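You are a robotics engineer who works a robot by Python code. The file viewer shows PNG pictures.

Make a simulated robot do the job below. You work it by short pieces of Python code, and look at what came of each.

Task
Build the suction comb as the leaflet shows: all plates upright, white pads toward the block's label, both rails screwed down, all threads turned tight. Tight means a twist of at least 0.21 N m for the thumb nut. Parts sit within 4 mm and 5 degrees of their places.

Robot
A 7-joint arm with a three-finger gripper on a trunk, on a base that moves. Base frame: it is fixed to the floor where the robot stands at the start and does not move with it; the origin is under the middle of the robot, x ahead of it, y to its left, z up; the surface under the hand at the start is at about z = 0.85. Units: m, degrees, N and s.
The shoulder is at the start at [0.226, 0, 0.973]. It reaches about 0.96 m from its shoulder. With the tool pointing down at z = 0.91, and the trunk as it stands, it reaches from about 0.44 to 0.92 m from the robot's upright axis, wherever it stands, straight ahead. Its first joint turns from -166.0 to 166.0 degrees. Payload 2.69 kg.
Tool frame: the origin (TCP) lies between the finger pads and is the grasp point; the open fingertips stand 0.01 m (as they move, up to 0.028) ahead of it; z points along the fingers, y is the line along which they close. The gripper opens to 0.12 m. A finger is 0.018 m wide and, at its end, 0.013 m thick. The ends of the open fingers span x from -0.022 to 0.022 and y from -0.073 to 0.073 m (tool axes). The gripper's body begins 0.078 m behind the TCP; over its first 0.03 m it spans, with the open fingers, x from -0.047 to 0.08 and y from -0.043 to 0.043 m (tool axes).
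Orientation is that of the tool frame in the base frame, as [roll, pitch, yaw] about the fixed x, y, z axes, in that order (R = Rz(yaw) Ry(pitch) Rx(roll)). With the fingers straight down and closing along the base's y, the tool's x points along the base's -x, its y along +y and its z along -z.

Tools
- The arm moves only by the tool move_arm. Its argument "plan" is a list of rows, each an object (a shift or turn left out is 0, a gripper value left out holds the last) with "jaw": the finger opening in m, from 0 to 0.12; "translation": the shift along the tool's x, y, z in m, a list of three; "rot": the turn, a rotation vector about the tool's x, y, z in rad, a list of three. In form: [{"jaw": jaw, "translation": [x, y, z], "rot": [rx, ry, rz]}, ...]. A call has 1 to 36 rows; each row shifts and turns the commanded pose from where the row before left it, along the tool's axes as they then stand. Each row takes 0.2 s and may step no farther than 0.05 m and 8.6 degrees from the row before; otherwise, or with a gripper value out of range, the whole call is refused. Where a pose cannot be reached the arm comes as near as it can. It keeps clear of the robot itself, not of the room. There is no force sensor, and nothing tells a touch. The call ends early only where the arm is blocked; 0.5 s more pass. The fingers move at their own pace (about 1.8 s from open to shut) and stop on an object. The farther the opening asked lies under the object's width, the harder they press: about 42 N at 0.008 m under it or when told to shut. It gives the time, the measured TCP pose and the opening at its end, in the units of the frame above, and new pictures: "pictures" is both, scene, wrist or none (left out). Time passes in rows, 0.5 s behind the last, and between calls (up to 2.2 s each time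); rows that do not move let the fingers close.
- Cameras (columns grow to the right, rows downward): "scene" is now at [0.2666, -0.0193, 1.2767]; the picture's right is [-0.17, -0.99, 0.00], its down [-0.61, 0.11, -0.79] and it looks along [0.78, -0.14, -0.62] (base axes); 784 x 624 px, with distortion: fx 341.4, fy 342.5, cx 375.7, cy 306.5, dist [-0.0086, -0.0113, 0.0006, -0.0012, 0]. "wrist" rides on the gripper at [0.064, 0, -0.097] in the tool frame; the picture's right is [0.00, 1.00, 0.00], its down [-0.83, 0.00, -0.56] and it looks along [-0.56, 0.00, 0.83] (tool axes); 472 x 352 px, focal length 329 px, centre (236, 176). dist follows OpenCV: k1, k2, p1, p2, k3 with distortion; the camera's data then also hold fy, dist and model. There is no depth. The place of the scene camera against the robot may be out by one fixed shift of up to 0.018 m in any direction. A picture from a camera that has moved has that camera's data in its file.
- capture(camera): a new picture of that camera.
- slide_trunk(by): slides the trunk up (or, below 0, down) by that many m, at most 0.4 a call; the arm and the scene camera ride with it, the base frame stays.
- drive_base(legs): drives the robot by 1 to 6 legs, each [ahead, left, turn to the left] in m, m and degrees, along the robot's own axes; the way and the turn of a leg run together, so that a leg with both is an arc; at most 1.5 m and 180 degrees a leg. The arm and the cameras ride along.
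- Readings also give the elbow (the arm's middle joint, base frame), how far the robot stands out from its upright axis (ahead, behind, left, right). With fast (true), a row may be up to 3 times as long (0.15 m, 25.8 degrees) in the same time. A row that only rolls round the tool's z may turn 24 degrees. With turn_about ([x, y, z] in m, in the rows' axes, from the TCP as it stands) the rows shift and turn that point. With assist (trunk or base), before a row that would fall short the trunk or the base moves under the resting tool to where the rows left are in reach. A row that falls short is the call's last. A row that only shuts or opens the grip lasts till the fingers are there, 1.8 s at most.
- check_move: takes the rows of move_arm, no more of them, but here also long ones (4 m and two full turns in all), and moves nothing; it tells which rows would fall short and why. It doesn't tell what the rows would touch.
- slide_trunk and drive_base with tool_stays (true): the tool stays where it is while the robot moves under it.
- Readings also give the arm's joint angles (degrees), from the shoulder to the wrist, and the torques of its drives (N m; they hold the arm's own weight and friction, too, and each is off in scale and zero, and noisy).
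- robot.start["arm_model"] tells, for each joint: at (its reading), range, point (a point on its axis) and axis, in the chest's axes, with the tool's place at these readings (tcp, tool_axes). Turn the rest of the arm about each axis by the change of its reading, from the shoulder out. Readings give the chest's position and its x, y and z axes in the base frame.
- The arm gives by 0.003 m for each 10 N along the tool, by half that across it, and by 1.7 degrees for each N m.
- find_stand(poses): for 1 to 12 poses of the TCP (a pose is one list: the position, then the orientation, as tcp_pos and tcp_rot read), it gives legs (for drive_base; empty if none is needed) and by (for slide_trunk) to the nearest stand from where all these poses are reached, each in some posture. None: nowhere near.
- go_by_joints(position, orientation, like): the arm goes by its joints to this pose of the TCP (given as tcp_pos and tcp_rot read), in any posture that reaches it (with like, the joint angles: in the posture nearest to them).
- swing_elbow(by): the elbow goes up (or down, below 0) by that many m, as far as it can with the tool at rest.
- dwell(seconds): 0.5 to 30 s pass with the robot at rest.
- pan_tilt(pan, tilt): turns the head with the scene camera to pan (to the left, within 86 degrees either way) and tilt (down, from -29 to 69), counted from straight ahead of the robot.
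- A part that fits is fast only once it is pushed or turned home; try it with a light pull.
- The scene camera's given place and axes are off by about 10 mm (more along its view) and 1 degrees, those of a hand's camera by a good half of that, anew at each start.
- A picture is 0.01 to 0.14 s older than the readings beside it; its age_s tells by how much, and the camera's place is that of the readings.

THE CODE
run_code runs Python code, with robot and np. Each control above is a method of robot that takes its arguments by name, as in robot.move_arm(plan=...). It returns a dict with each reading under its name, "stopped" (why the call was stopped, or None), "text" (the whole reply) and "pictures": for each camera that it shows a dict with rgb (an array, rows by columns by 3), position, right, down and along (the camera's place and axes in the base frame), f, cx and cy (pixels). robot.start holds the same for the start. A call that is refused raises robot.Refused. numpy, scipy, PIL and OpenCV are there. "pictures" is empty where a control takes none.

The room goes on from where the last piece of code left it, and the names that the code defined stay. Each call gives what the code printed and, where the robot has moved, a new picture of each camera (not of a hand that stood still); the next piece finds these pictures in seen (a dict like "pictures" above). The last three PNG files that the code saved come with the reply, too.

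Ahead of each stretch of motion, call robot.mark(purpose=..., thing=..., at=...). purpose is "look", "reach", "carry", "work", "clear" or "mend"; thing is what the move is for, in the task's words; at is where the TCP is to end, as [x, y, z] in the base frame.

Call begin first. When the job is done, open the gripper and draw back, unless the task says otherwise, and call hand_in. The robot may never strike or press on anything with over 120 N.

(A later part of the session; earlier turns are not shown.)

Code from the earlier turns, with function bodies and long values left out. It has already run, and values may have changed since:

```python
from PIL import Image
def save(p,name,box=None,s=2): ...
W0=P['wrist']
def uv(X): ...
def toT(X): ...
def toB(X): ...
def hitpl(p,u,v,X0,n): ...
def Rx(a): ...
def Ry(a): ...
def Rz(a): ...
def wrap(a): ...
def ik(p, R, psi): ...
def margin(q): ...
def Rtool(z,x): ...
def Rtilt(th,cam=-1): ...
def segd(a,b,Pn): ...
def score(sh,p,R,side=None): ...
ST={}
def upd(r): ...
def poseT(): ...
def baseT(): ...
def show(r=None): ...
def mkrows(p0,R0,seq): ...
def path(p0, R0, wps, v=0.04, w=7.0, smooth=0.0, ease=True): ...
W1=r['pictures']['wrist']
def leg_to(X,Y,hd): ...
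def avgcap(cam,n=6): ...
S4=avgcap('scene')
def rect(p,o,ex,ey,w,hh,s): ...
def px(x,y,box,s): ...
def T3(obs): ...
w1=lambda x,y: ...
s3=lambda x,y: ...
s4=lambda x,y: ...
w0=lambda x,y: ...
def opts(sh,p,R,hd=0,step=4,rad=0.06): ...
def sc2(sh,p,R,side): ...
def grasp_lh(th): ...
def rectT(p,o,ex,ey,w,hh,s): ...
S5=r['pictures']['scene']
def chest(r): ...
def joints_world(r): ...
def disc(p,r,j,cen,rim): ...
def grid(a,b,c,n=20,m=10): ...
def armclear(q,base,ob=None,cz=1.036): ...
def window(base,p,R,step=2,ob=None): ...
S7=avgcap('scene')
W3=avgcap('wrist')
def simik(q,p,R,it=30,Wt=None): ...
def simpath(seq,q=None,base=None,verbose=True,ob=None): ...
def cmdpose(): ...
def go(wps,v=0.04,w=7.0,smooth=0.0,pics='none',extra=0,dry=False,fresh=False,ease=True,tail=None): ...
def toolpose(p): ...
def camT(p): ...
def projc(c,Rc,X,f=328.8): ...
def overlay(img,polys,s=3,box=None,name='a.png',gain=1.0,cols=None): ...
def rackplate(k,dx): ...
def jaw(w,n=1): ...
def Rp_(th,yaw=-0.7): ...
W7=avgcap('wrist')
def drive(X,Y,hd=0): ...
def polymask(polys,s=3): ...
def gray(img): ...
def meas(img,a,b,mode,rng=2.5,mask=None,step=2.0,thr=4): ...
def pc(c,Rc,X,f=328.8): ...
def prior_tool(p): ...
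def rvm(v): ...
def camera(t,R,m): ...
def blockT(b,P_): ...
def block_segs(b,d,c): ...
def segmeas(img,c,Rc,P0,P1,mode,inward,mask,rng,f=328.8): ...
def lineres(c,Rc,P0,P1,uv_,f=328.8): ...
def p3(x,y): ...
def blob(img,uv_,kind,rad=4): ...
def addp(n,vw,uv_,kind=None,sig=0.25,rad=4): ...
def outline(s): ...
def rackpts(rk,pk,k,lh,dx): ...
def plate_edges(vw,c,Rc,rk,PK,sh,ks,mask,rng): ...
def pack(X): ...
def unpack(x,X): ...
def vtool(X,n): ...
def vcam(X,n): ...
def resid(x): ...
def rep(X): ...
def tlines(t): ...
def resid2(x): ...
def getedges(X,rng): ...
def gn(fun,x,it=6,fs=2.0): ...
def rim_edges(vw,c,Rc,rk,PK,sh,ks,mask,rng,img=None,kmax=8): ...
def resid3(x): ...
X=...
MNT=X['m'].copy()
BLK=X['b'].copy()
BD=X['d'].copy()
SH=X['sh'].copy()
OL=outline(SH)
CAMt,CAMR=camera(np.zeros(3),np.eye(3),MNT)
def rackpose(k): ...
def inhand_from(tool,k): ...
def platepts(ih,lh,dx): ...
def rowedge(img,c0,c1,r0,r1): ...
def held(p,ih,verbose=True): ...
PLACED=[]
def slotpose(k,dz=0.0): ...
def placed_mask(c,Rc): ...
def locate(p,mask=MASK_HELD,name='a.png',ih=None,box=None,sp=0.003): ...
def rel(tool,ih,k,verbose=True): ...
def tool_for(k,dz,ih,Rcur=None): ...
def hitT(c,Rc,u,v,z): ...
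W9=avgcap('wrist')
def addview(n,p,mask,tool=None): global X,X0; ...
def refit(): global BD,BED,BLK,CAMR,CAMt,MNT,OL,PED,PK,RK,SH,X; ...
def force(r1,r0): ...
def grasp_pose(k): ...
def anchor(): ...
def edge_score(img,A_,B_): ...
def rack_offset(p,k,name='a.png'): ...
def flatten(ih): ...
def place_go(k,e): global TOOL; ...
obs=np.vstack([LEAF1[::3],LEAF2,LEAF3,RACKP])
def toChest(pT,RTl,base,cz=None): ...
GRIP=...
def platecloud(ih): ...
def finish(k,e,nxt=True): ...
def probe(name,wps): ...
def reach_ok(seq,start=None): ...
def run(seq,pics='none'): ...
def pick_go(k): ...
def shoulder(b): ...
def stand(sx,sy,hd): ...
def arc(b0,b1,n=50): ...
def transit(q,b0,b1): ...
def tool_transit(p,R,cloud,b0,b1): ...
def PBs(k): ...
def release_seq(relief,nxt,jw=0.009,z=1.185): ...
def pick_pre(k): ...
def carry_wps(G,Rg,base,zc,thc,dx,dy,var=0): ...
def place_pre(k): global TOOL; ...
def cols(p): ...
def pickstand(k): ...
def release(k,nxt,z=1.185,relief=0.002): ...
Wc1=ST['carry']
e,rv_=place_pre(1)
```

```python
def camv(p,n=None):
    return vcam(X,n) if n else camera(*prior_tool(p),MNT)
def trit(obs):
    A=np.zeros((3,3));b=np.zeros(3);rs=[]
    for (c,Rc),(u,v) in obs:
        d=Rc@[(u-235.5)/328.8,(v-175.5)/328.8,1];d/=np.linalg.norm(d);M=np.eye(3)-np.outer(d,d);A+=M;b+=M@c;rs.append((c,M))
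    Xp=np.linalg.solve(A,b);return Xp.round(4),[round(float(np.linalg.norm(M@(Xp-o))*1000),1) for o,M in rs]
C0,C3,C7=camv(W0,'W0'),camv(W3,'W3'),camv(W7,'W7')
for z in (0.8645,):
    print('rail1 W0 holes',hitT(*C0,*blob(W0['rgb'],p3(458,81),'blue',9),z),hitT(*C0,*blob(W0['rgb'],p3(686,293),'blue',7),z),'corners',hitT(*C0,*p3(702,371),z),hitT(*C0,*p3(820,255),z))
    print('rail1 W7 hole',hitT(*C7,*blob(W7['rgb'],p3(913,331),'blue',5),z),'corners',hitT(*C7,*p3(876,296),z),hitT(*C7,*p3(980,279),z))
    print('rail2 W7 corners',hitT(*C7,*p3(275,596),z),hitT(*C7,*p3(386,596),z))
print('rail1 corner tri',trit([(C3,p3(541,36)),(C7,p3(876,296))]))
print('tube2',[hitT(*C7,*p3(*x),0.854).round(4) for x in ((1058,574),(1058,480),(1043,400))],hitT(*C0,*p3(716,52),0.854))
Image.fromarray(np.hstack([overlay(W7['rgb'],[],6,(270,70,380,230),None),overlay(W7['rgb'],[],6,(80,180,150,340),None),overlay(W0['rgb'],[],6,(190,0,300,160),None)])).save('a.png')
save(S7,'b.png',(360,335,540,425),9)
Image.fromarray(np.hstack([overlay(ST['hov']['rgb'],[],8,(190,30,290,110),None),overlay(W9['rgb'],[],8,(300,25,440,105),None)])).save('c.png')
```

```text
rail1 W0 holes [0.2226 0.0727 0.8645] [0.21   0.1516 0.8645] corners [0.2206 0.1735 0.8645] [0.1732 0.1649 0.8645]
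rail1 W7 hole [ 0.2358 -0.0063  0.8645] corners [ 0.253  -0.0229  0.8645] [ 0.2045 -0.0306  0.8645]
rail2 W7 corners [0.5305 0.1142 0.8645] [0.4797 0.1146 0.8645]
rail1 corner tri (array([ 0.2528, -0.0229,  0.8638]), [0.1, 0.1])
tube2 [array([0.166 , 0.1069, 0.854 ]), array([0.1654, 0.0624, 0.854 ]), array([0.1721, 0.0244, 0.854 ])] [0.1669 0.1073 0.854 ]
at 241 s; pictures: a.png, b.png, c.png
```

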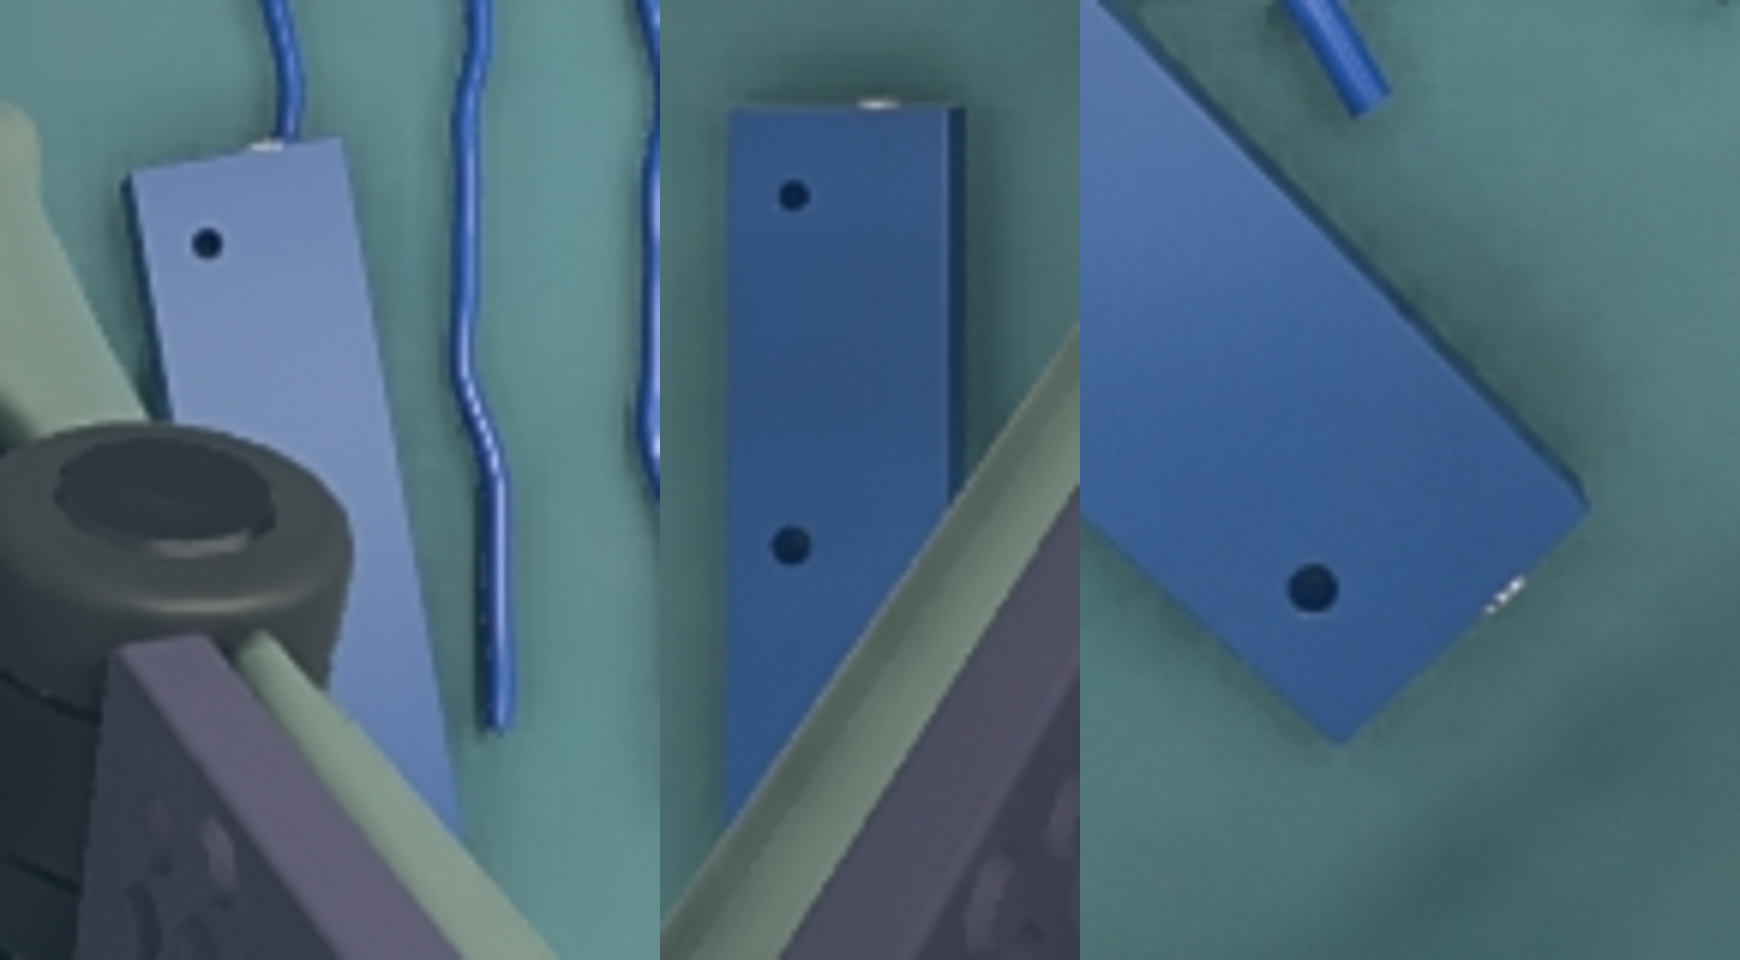

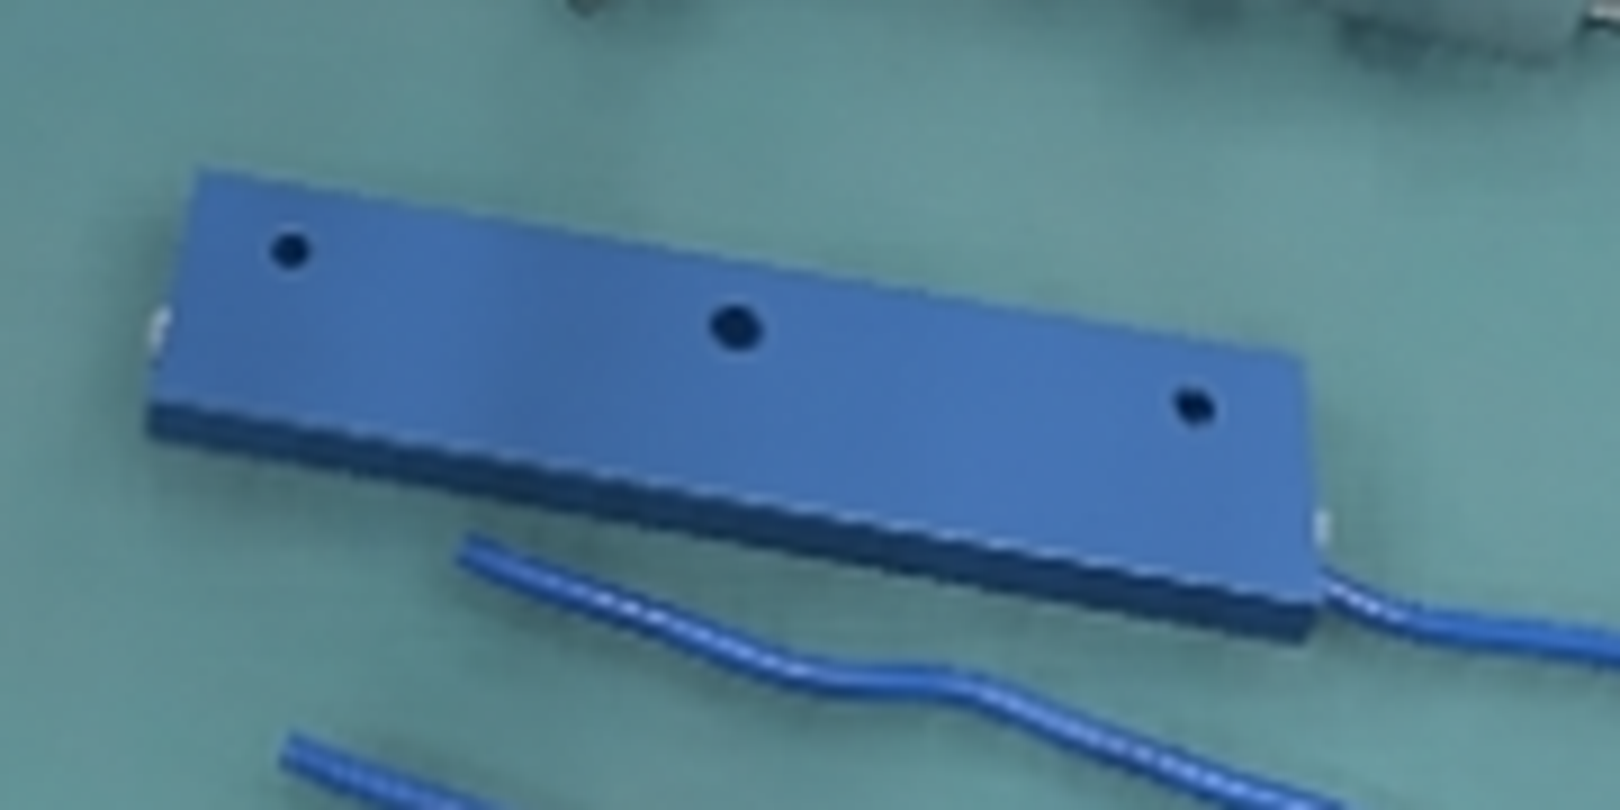

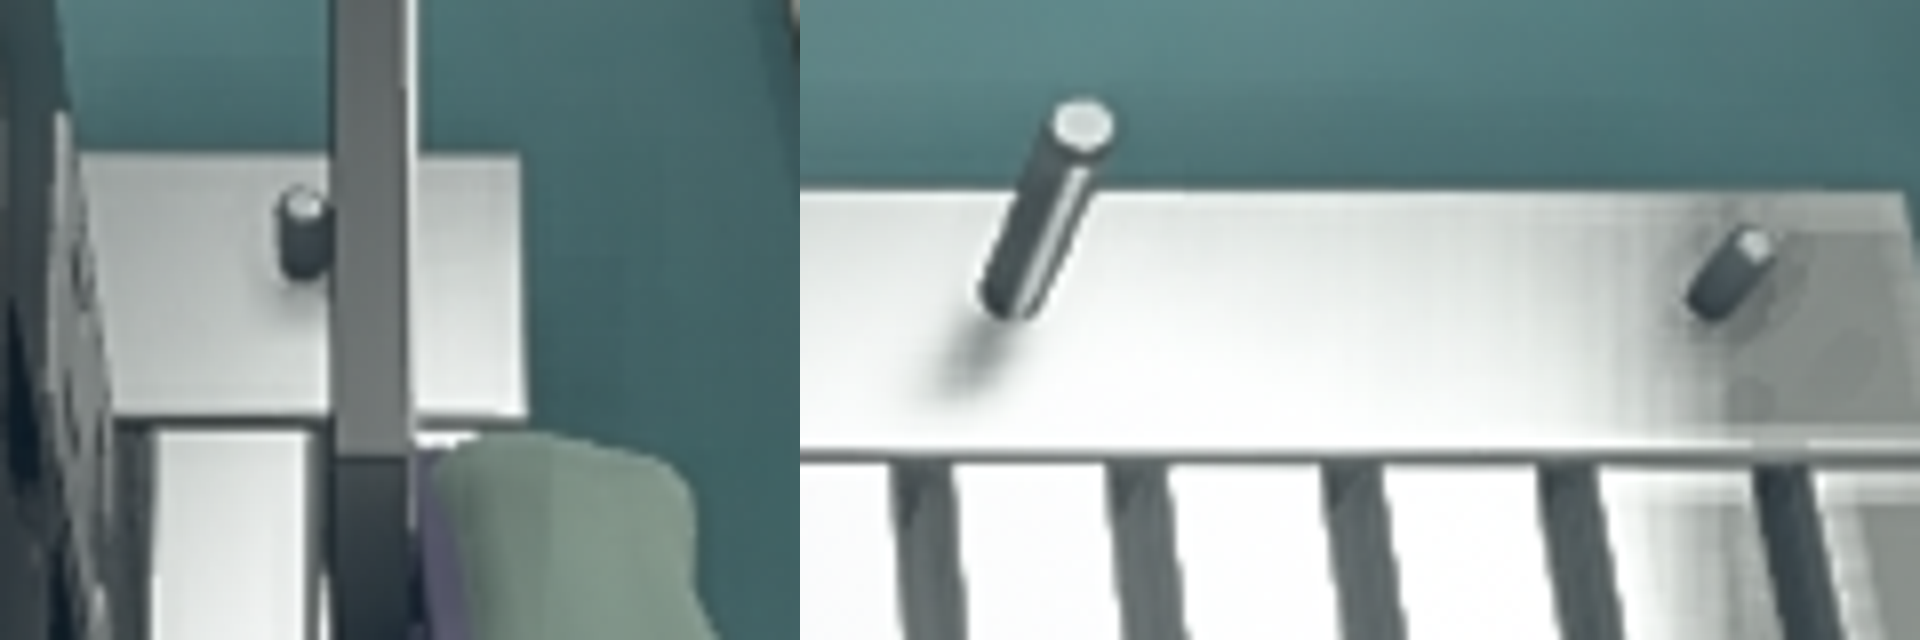

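```python
import inspect
s=avgcap('scene');save(s,'a.png',None,2);w=avgcap('wrist');save(w,'b.png',None,3)
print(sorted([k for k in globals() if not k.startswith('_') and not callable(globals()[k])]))
print(MNT,CAMt,CAMR,BLK,BD)
print(GRIP.shape,GRIP.min(0),GRIP.max(0),obs.shape)
```

```text
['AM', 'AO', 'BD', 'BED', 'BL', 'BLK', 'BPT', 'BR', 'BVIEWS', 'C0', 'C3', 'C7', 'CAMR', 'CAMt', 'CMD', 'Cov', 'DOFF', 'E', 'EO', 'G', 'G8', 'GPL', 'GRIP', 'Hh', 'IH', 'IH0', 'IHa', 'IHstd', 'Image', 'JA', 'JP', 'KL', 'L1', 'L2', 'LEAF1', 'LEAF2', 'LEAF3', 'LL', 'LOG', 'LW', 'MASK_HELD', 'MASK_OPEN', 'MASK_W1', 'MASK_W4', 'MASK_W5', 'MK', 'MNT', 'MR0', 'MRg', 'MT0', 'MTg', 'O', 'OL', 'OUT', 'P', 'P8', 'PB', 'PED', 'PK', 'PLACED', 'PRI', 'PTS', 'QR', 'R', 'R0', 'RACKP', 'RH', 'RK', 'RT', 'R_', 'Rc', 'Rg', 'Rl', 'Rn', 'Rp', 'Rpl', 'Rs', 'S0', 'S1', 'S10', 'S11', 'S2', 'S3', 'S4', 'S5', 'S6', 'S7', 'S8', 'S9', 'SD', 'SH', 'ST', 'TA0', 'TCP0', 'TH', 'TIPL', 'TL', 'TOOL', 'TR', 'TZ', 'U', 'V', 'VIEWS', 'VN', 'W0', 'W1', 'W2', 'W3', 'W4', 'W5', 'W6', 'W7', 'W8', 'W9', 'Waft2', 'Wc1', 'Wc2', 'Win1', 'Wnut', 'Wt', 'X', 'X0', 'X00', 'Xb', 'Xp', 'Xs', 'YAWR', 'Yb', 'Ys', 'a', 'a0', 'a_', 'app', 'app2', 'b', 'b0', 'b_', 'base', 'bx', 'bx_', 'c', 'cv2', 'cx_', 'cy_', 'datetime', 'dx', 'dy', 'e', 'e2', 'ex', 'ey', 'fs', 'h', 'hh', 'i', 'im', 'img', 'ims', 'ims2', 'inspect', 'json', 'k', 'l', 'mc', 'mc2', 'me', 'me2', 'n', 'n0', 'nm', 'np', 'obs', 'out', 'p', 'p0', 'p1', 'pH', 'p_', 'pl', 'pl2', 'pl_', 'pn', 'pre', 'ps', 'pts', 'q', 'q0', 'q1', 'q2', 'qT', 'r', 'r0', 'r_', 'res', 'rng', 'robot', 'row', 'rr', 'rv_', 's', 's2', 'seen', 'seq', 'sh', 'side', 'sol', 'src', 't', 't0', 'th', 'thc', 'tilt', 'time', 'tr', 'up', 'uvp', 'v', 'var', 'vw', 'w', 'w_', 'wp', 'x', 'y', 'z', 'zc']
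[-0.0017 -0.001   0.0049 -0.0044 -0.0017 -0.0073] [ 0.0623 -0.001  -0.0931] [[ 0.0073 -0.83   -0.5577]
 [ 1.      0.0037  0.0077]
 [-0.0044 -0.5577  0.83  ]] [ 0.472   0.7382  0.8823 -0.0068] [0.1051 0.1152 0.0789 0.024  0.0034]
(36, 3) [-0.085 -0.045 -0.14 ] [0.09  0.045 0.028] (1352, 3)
at 241 s; pictures: a.png, b.png
```

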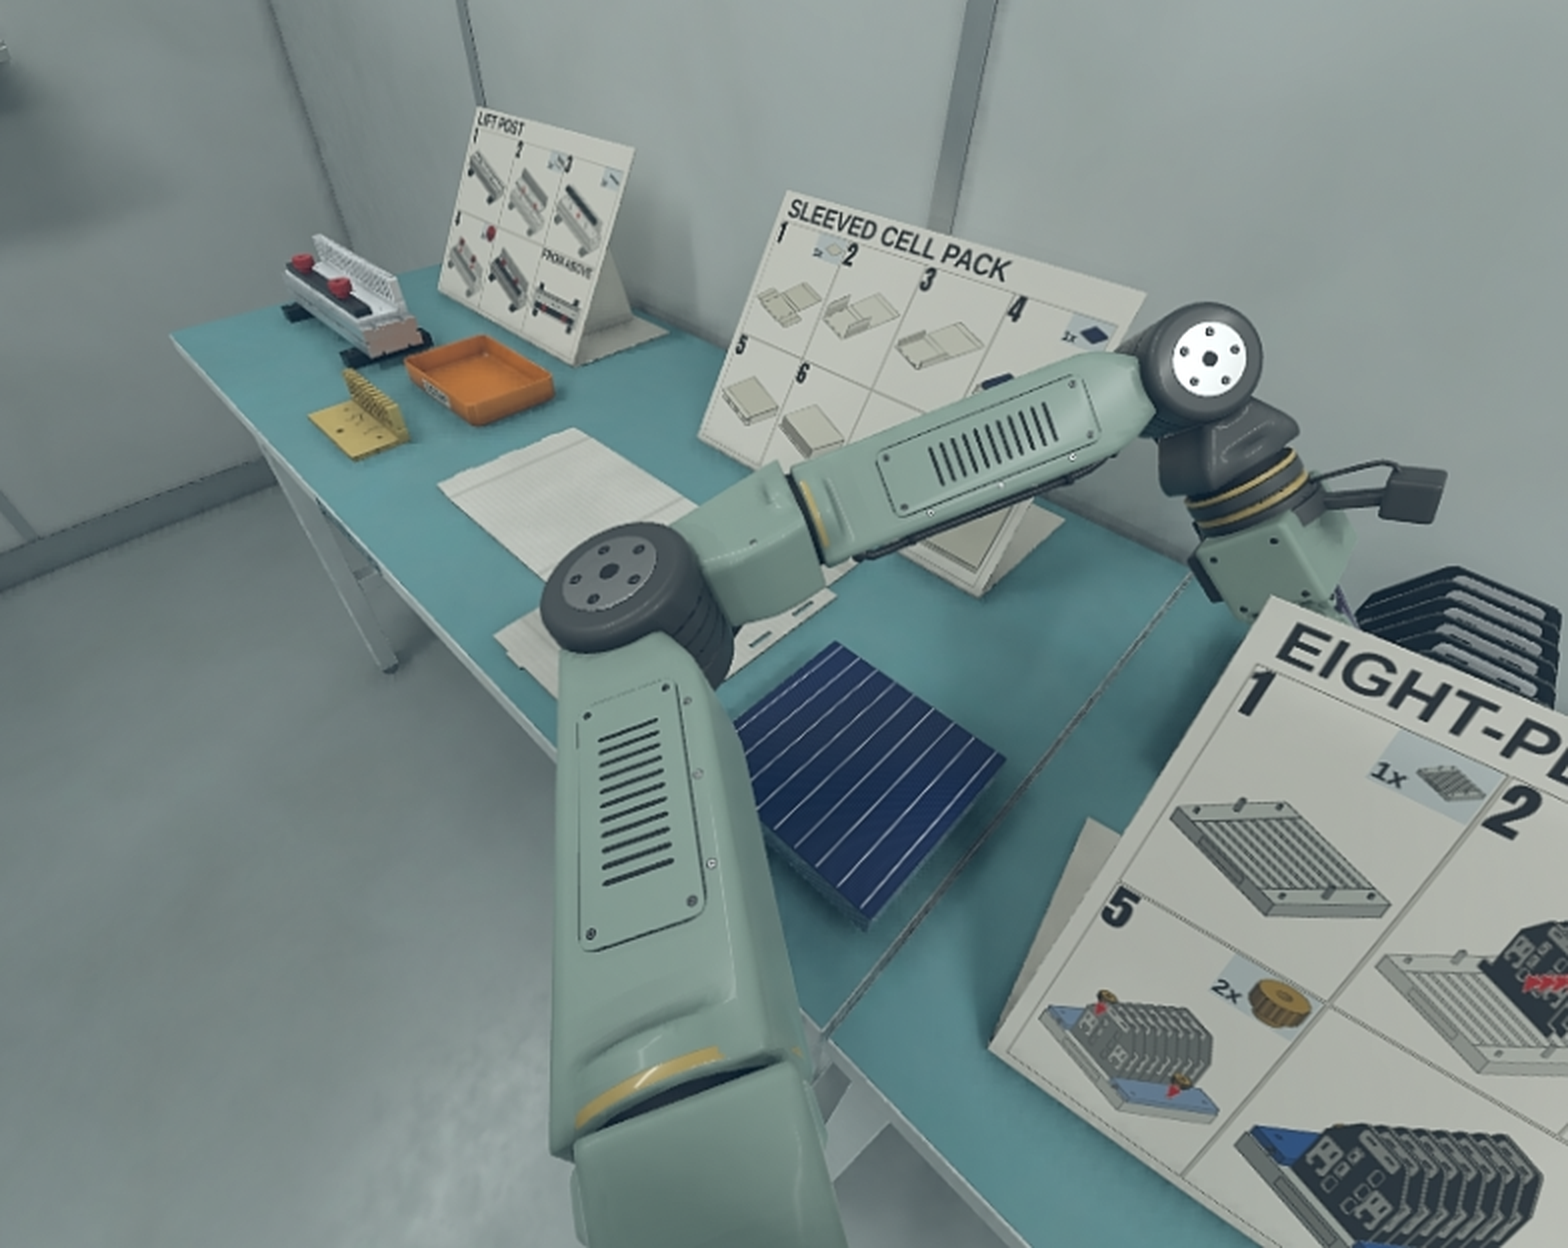

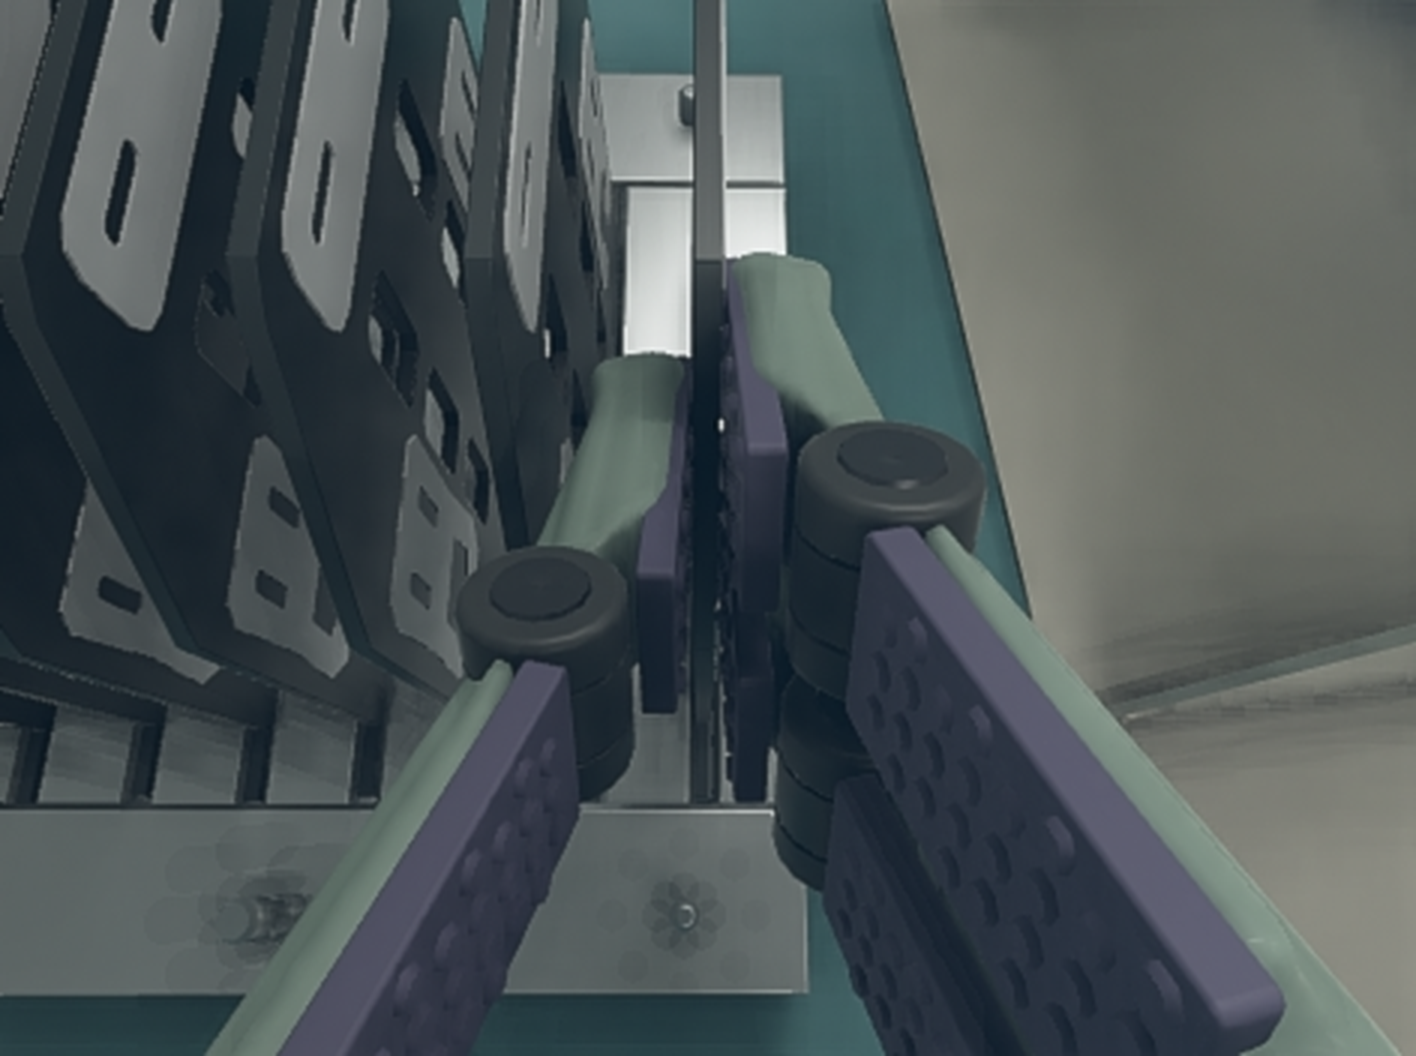

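```python
ims=[Image.fromarray(globals()['S%d'%i]['rgb']).resize((490,390)) for i in range(12)]
M=Image.new('RGB',(490*4,390*3))
for i,im in enumerate(ims): M.paste(im,((i%4)*490,(i//4)*390))
M.save('a.png')
nm=['W%d'%i for i in range(10)]+['Wnut','Wc1','Wc2','Waft2','Win1']
M=Image.new('RGB',(472*4,352*4))
for i,n_ in enumerate(nm): M.paste(Image.fromarray(globals()[n_]['rgb']),((i%4)*472,(i//4)*352))
M.paste(Image.fromarray(ST['hov']['rgb']),(3*472,3*352))
M.save('b.png')
```

```text
at 241 s; pictures: a.png, b.png
```

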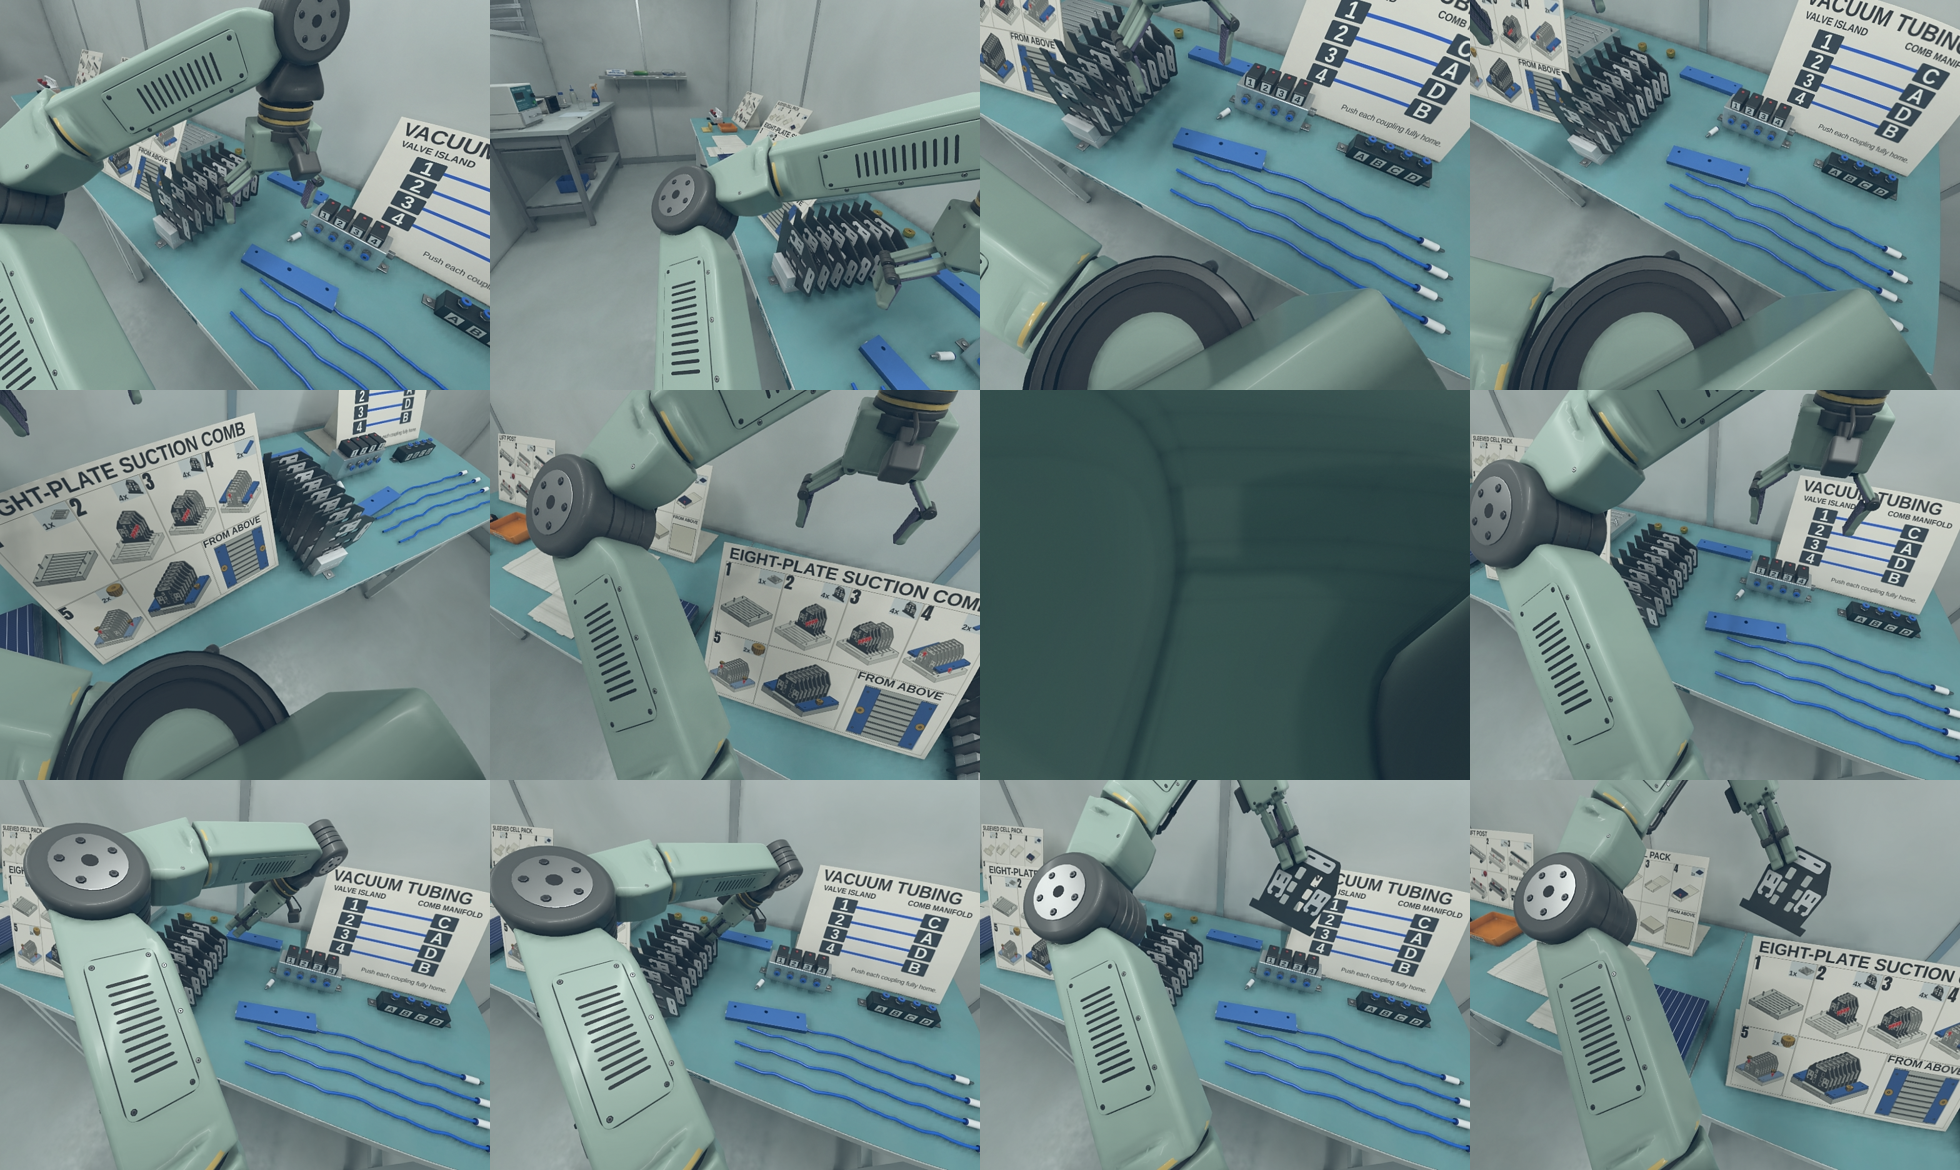

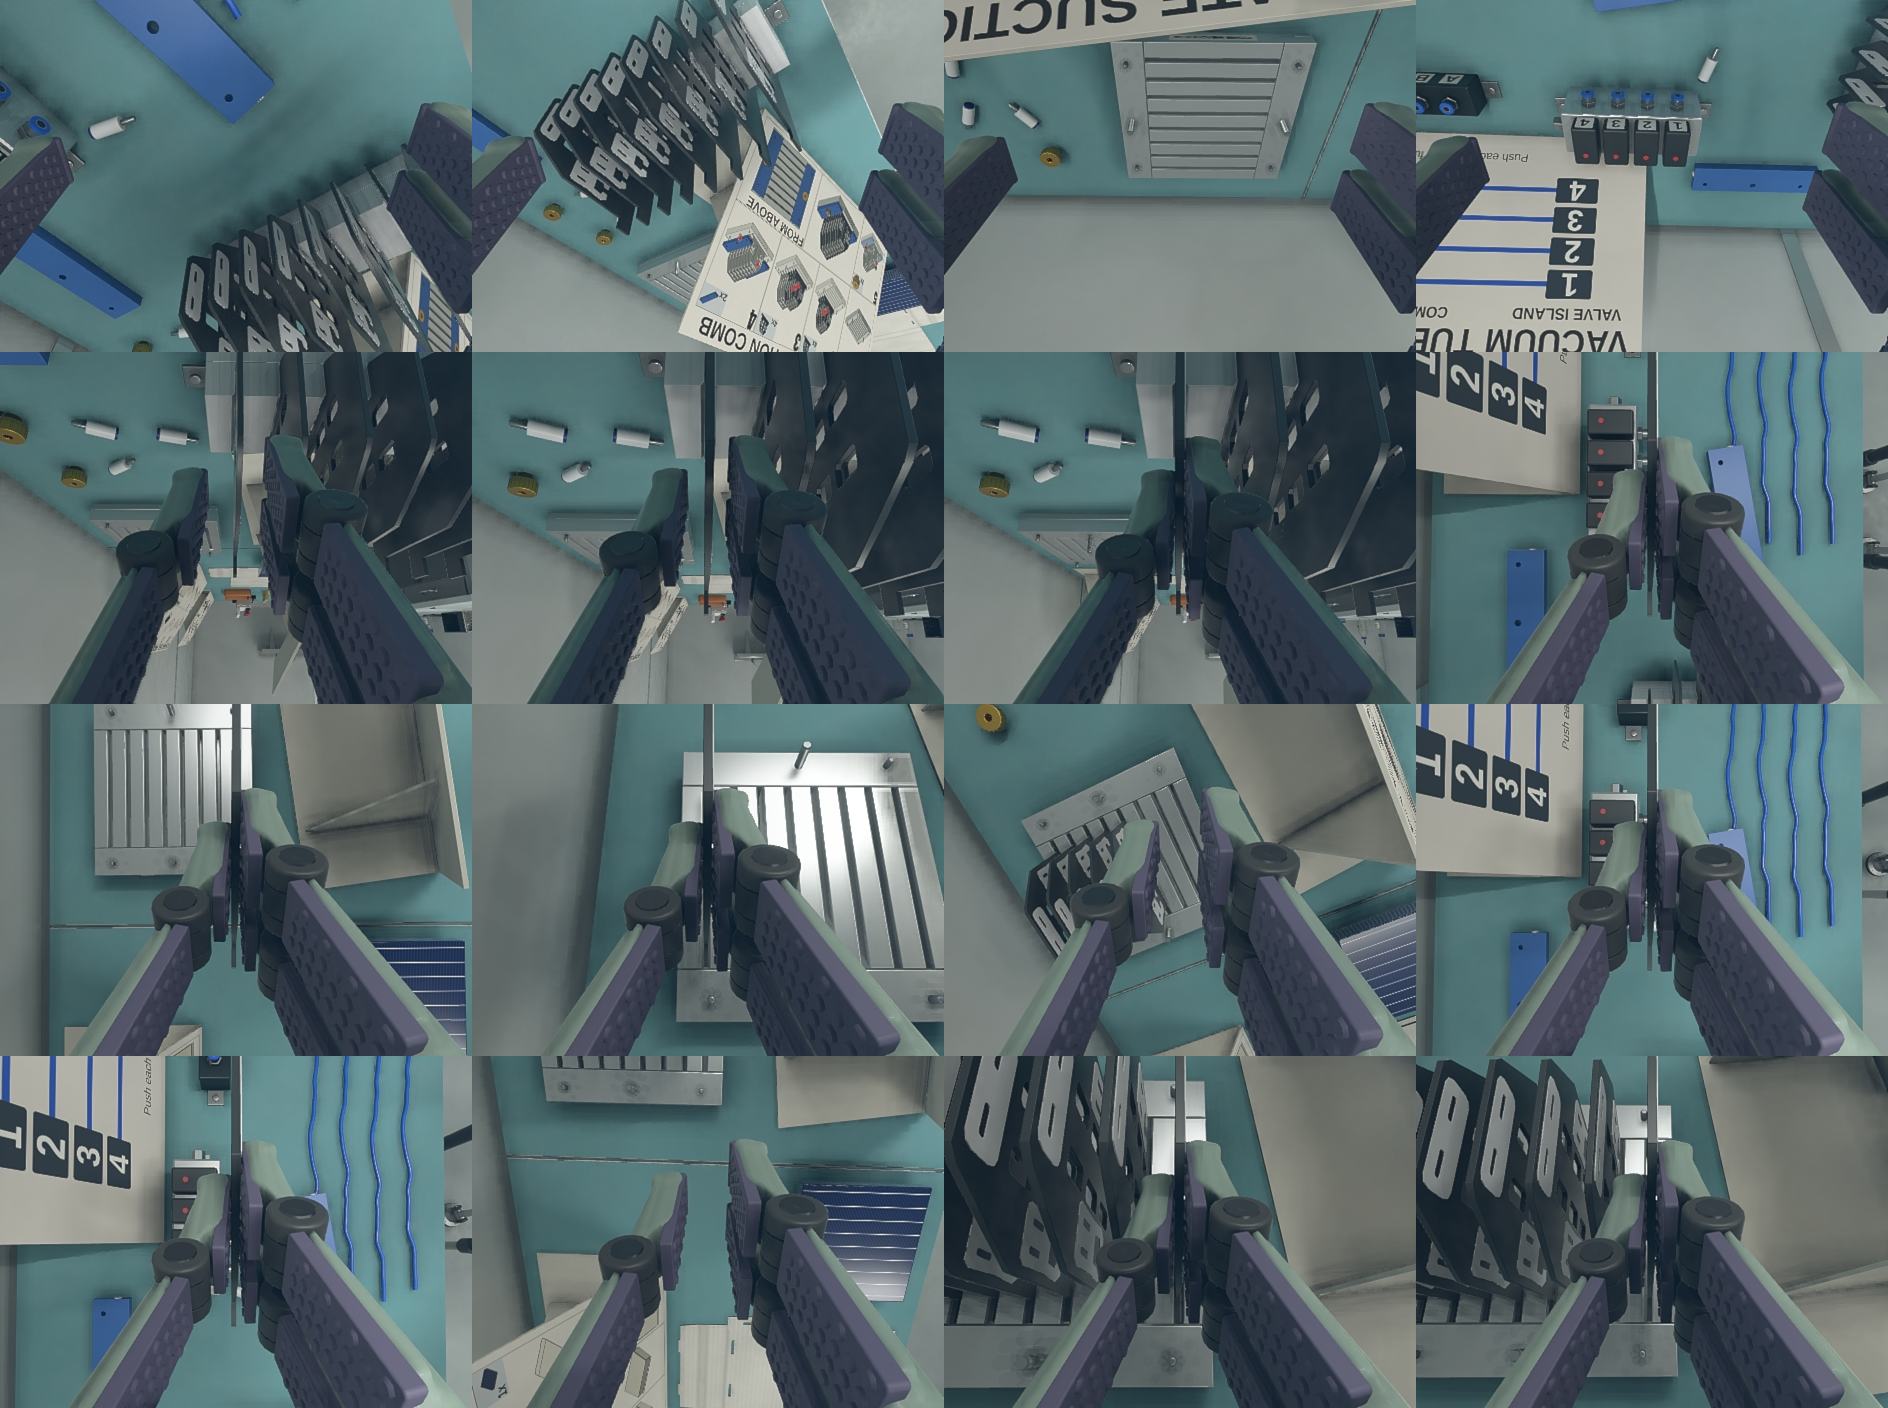

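```python
save(S4,'a.png',(60,70,460,440),4)
save(S5,'b.png',(330,330,784,600),4)
save(W1,'c.png',(200,110,430,352),5)
print(OL,SH)
```

```text
[[-0.0773  0.    ]
 [ 0.0773  0.    ]
 [ 0.0773  0.0192]
 [ 0.0626  0.0192]
 [ 0.0626  0.102 ]
 [ 0.0348  0.1498]
 [-0.0348  0.1498]
 [-0.0626  0.102 ]
 [-0.0626  0.0192]
 [-0.0773  0.0192]
 [-0.0773  0.    ]] [0.1498 0.0192 0.102  0.0773 0.0626 0.0348]
at 241 s; pictures: a.png, b.png, c.png
```

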